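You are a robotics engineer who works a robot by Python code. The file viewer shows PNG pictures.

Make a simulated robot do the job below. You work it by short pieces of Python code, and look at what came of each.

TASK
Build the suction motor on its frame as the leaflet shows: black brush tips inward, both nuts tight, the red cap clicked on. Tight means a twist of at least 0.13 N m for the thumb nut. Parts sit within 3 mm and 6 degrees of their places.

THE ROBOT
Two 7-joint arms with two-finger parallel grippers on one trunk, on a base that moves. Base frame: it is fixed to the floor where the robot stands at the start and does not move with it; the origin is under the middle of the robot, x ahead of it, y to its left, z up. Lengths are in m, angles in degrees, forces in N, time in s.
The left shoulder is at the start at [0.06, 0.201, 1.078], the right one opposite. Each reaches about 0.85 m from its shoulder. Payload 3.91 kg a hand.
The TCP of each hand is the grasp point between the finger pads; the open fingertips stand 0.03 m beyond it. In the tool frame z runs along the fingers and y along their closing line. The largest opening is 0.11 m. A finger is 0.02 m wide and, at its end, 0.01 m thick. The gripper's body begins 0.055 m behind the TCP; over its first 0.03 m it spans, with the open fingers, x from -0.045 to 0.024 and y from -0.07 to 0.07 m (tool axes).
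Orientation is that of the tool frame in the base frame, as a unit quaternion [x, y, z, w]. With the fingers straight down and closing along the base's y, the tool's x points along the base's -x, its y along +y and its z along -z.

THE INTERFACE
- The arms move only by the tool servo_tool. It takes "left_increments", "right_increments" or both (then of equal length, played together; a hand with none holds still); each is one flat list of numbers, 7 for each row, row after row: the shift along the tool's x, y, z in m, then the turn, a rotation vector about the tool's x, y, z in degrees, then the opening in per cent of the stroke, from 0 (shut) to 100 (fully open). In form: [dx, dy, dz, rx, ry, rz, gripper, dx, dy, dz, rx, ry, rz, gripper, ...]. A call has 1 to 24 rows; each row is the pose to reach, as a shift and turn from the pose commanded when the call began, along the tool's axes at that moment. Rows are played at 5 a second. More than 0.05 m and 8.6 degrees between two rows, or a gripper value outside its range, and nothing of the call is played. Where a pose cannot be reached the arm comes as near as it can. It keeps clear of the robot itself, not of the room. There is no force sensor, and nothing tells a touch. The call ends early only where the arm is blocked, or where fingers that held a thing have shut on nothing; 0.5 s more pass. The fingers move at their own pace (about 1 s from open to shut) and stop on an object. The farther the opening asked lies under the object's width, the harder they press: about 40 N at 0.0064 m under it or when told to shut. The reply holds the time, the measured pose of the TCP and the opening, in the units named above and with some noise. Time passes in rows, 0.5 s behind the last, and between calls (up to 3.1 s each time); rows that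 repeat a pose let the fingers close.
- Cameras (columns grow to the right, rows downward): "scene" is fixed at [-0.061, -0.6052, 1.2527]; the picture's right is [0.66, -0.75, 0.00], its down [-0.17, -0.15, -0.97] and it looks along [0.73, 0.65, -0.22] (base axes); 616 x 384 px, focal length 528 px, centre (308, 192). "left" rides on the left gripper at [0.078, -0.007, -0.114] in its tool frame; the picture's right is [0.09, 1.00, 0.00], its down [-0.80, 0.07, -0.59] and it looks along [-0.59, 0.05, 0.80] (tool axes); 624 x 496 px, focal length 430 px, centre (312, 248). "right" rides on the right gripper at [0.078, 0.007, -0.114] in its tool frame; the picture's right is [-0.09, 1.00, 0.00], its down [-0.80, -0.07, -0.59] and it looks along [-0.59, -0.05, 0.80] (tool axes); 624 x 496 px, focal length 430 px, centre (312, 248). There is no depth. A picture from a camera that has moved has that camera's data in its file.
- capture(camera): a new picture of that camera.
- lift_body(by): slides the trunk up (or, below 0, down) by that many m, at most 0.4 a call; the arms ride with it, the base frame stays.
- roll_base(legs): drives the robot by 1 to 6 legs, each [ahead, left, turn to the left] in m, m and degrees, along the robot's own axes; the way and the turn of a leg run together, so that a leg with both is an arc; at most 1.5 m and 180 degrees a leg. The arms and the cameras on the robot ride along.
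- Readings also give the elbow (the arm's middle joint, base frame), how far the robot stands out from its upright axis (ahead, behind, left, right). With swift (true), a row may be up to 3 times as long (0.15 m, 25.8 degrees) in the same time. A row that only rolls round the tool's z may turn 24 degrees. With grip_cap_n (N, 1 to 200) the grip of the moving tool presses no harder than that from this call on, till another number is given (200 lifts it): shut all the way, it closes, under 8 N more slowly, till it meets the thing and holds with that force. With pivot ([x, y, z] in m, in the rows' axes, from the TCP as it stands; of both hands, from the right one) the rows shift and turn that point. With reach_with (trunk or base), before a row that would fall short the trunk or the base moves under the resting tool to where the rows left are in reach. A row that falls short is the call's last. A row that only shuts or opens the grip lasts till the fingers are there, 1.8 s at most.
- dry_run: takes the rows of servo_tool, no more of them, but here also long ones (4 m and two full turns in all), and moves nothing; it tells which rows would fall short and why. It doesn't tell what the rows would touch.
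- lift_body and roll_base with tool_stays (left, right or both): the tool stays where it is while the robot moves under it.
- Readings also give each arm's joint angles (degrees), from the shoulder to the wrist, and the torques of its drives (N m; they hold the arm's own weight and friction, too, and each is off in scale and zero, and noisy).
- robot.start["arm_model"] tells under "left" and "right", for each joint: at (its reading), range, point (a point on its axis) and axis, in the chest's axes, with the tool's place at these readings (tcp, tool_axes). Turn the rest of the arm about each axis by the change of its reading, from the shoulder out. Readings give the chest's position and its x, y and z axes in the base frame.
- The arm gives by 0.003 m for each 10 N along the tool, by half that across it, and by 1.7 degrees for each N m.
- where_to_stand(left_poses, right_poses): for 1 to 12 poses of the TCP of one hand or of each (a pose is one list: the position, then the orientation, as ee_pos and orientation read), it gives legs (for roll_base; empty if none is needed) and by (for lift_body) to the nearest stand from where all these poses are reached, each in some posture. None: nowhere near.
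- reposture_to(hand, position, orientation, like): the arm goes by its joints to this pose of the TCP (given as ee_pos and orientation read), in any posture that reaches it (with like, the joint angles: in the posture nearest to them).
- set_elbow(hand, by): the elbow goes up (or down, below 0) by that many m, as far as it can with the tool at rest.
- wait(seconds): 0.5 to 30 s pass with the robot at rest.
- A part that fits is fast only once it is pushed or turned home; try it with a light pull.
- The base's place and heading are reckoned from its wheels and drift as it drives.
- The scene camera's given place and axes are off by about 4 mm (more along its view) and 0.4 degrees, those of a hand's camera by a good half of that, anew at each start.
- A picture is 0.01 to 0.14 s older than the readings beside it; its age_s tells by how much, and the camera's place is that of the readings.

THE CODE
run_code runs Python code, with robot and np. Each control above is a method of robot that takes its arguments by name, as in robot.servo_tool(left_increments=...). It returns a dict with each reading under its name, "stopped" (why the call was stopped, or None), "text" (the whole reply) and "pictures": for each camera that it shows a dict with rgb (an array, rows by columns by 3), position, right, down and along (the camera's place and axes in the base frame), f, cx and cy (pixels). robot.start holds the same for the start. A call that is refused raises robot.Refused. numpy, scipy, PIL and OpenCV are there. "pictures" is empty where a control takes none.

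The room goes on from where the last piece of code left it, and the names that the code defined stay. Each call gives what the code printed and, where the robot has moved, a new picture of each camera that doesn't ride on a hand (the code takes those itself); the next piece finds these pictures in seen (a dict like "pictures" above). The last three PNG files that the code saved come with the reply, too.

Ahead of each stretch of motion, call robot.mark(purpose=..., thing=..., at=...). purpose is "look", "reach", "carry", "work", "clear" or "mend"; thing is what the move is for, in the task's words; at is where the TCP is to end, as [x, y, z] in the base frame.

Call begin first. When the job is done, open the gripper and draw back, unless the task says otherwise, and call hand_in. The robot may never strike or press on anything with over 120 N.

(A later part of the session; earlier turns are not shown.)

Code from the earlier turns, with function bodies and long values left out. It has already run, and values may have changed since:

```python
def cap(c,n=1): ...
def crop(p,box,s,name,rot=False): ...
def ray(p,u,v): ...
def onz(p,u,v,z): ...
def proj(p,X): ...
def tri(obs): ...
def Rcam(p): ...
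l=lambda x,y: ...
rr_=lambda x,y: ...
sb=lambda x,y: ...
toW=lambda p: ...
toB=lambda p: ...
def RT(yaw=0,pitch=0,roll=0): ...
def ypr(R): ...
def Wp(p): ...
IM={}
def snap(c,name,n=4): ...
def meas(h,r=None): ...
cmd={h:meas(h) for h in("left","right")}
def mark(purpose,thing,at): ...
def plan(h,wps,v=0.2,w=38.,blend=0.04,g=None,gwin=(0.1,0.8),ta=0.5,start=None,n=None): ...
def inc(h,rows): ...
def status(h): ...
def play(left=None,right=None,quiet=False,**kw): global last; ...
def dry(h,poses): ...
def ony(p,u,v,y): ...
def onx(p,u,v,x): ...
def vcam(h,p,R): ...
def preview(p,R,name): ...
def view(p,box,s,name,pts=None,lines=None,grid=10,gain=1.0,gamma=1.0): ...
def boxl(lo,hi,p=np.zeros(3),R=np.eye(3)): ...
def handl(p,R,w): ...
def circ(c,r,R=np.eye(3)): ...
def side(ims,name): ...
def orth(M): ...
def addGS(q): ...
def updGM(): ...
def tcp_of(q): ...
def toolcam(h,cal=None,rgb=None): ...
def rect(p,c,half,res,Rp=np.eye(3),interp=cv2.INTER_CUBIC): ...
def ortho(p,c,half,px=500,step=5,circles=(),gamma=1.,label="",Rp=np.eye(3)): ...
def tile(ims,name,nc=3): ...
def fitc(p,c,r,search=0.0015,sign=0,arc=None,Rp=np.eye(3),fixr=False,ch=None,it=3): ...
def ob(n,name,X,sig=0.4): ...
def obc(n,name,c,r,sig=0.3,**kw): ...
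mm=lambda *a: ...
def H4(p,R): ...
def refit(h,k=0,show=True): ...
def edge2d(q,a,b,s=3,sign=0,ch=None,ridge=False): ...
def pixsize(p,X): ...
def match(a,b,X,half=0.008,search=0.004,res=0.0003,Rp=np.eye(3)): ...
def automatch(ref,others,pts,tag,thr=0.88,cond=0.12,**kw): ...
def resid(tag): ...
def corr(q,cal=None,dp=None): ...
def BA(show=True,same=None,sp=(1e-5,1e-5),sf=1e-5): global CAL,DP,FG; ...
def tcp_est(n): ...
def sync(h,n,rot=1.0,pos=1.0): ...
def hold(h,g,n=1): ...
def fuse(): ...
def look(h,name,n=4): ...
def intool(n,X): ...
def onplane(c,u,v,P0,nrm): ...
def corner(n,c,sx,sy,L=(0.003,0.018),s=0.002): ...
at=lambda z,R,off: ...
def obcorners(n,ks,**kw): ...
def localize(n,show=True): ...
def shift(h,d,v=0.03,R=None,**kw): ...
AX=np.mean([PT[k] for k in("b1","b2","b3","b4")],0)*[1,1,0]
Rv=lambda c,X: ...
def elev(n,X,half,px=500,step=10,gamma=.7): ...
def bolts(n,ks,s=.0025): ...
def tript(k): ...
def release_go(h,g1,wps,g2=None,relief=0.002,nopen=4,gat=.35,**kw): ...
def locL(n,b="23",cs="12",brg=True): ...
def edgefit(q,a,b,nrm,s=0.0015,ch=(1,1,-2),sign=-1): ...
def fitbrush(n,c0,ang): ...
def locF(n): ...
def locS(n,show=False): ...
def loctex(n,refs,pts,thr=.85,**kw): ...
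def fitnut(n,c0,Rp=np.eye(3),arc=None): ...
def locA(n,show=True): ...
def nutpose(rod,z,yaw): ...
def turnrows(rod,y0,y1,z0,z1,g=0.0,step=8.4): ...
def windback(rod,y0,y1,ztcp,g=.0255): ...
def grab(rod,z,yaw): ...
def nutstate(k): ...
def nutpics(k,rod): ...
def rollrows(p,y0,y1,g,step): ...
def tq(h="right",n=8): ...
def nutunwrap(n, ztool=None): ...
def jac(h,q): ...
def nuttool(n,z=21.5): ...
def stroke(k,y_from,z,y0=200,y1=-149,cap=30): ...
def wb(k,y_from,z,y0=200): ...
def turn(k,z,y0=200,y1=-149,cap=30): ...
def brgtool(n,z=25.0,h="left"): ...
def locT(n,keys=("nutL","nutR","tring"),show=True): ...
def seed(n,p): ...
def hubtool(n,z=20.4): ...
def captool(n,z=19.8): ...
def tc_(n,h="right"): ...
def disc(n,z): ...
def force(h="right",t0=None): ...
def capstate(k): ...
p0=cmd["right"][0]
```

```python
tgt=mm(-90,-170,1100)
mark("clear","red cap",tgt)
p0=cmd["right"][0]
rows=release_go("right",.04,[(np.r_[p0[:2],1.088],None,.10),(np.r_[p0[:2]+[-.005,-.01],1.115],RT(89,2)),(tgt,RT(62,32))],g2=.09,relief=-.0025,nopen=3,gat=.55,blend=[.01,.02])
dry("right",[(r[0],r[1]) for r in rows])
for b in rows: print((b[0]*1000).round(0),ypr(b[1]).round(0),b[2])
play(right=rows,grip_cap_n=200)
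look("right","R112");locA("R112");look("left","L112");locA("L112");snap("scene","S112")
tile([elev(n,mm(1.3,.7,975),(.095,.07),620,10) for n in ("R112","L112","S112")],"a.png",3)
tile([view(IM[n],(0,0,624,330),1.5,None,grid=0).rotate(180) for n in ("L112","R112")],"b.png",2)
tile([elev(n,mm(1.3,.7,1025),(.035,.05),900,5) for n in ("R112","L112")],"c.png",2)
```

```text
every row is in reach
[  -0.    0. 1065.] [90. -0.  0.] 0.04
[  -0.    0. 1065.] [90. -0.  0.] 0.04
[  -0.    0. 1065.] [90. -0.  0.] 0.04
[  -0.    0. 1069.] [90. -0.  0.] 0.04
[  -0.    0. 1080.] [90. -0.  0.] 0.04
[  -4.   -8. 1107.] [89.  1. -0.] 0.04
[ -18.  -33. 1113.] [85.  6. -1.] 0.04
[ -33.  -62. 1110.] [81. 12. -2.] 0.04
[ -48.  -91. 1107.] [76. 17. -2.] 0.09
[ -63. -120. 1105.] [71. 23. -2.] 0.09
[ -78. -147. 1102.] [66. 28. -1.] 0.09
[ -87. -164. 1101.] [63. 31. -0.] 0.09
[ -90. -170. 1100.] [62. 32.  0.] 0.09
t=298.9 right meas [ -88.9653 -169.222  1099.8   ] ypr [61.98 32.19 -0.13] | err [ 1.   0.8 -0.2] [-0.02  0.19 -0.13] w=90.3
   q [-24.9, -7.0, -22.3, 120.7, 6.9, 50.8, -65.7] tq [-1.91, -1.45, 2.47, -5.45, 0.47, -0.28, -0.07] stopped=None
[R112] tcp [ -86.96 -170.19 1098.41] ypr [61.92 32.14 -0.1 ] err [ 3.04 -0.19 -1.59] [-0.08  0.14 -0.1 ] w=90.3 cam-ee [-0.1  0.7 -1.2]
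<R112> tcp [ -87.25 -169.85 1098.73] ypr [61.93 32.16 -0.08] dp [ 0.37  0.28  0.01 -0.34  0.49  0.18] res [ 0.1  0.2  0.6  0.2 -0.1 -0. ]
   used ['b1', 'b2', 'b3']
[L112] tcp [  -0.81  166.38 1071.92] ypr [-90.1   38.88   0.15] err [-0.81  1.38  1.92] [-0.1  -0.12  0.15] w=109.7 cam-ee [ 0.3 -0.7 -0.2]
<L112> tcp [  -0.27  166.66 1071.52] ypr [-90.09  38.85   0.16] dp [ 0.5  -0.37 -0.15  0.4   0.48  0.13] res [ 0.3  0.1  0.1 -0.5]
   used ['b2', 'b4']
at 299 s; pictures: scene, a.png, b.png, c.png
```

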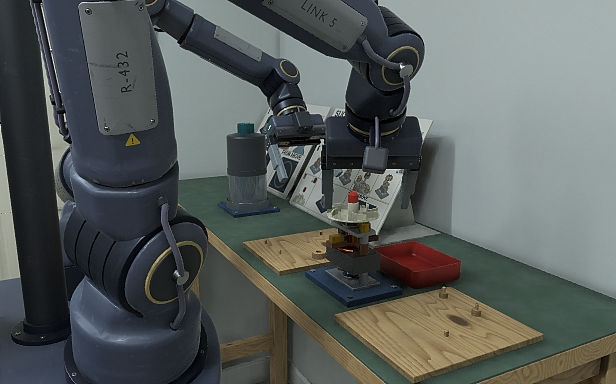

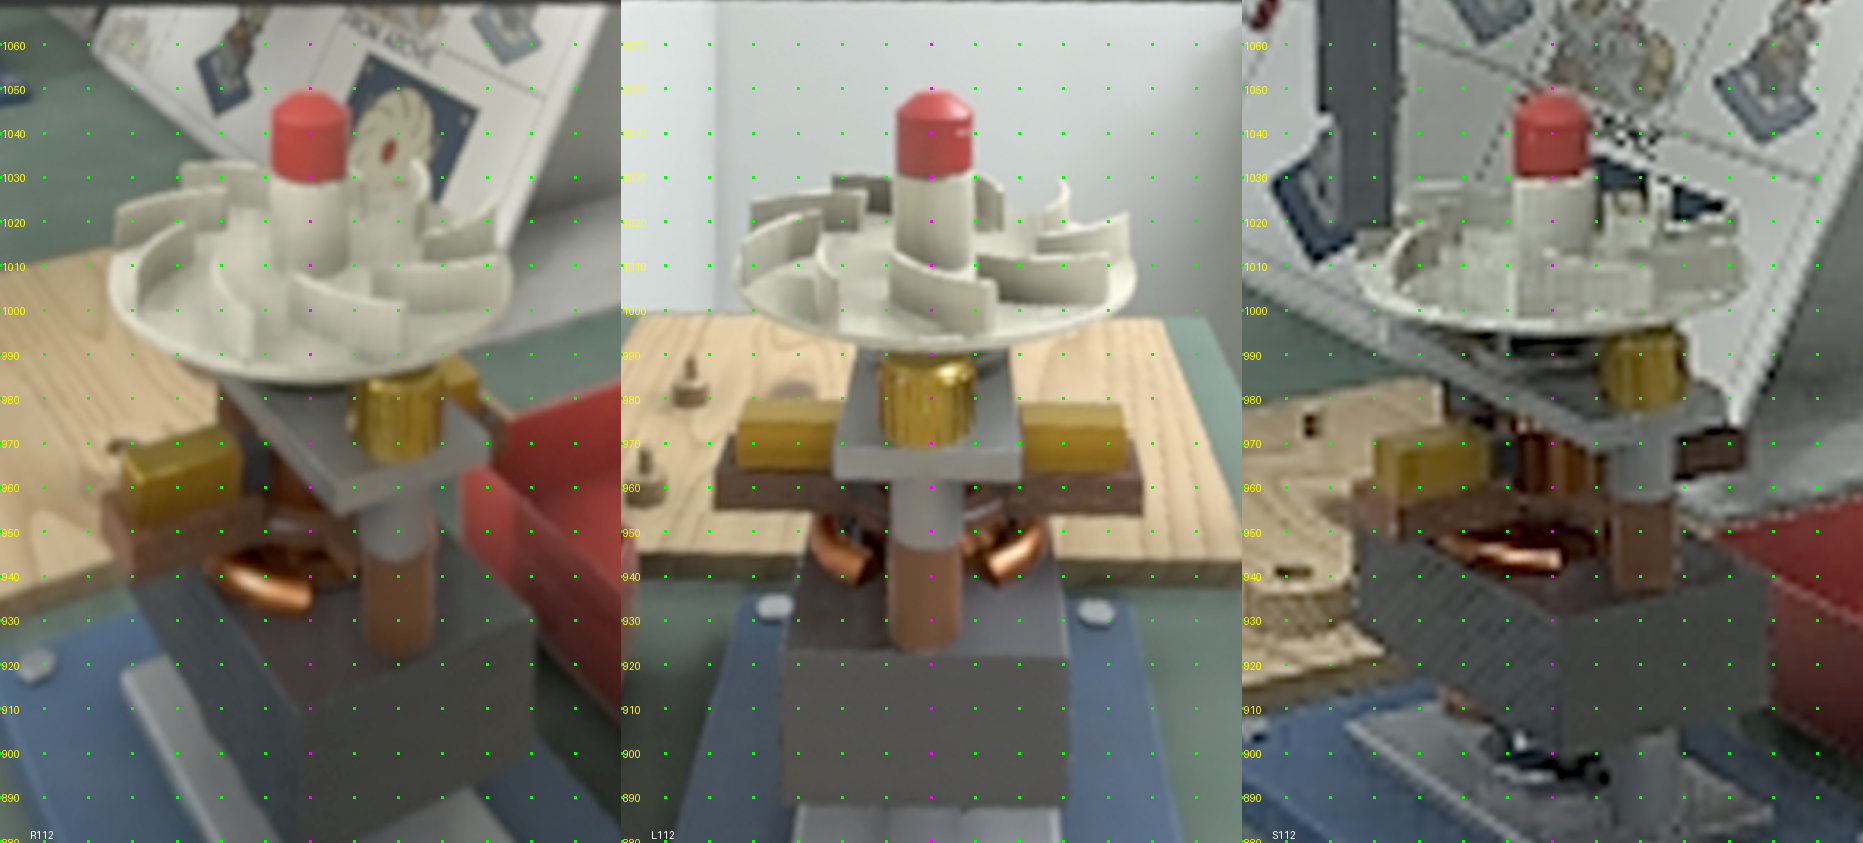

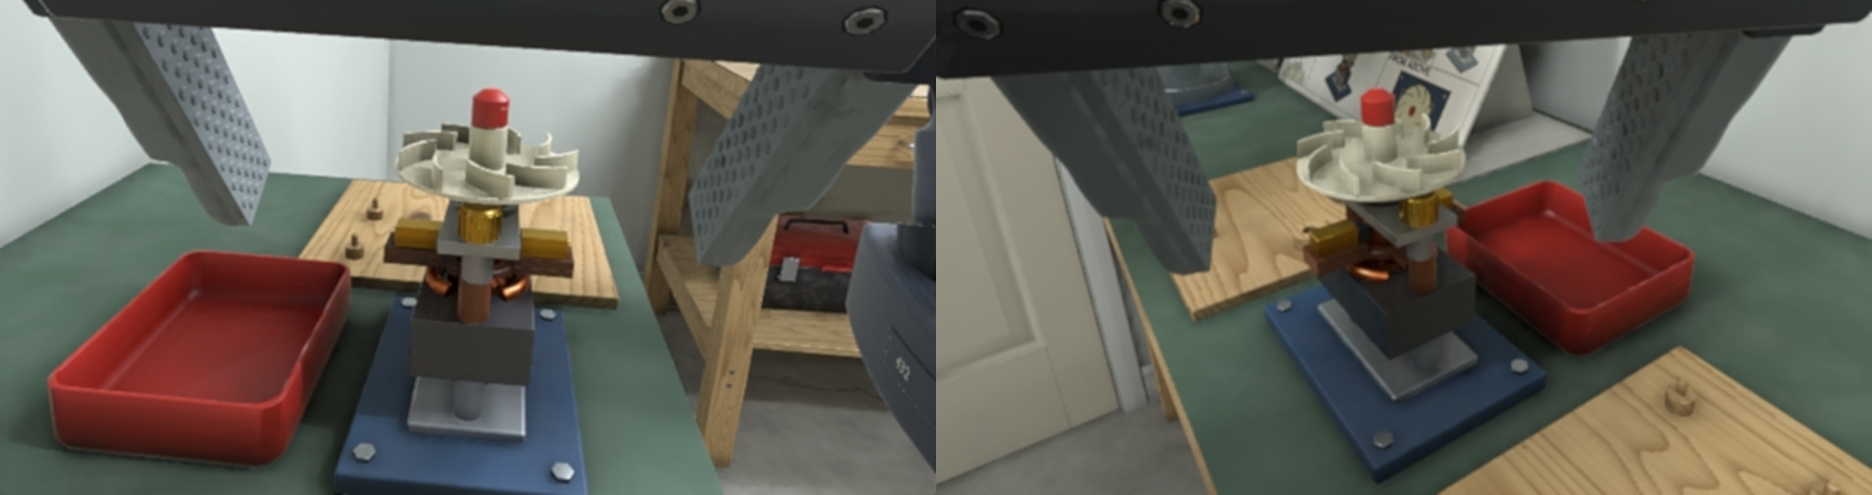

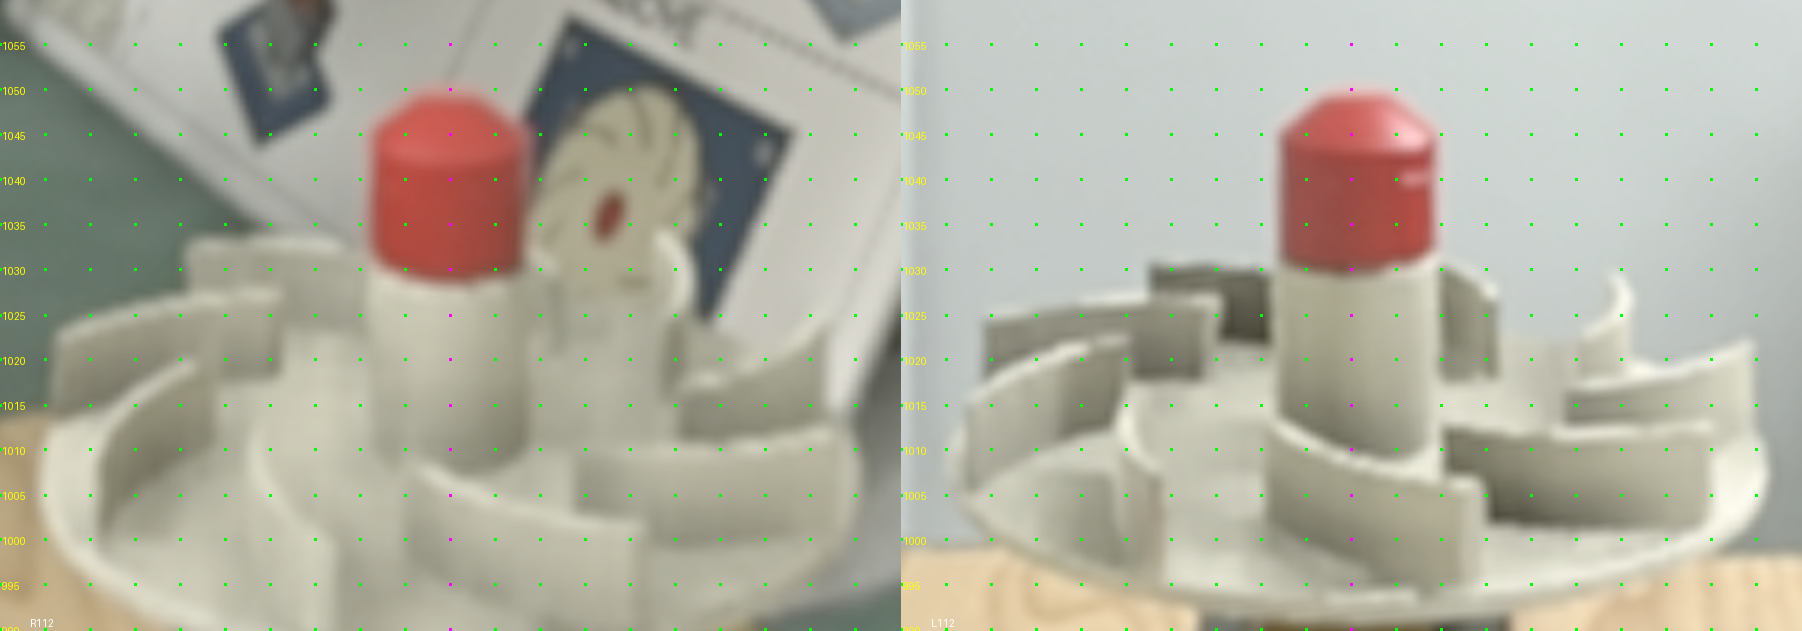

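Request:
hand_in()

```text
Handed in.
```

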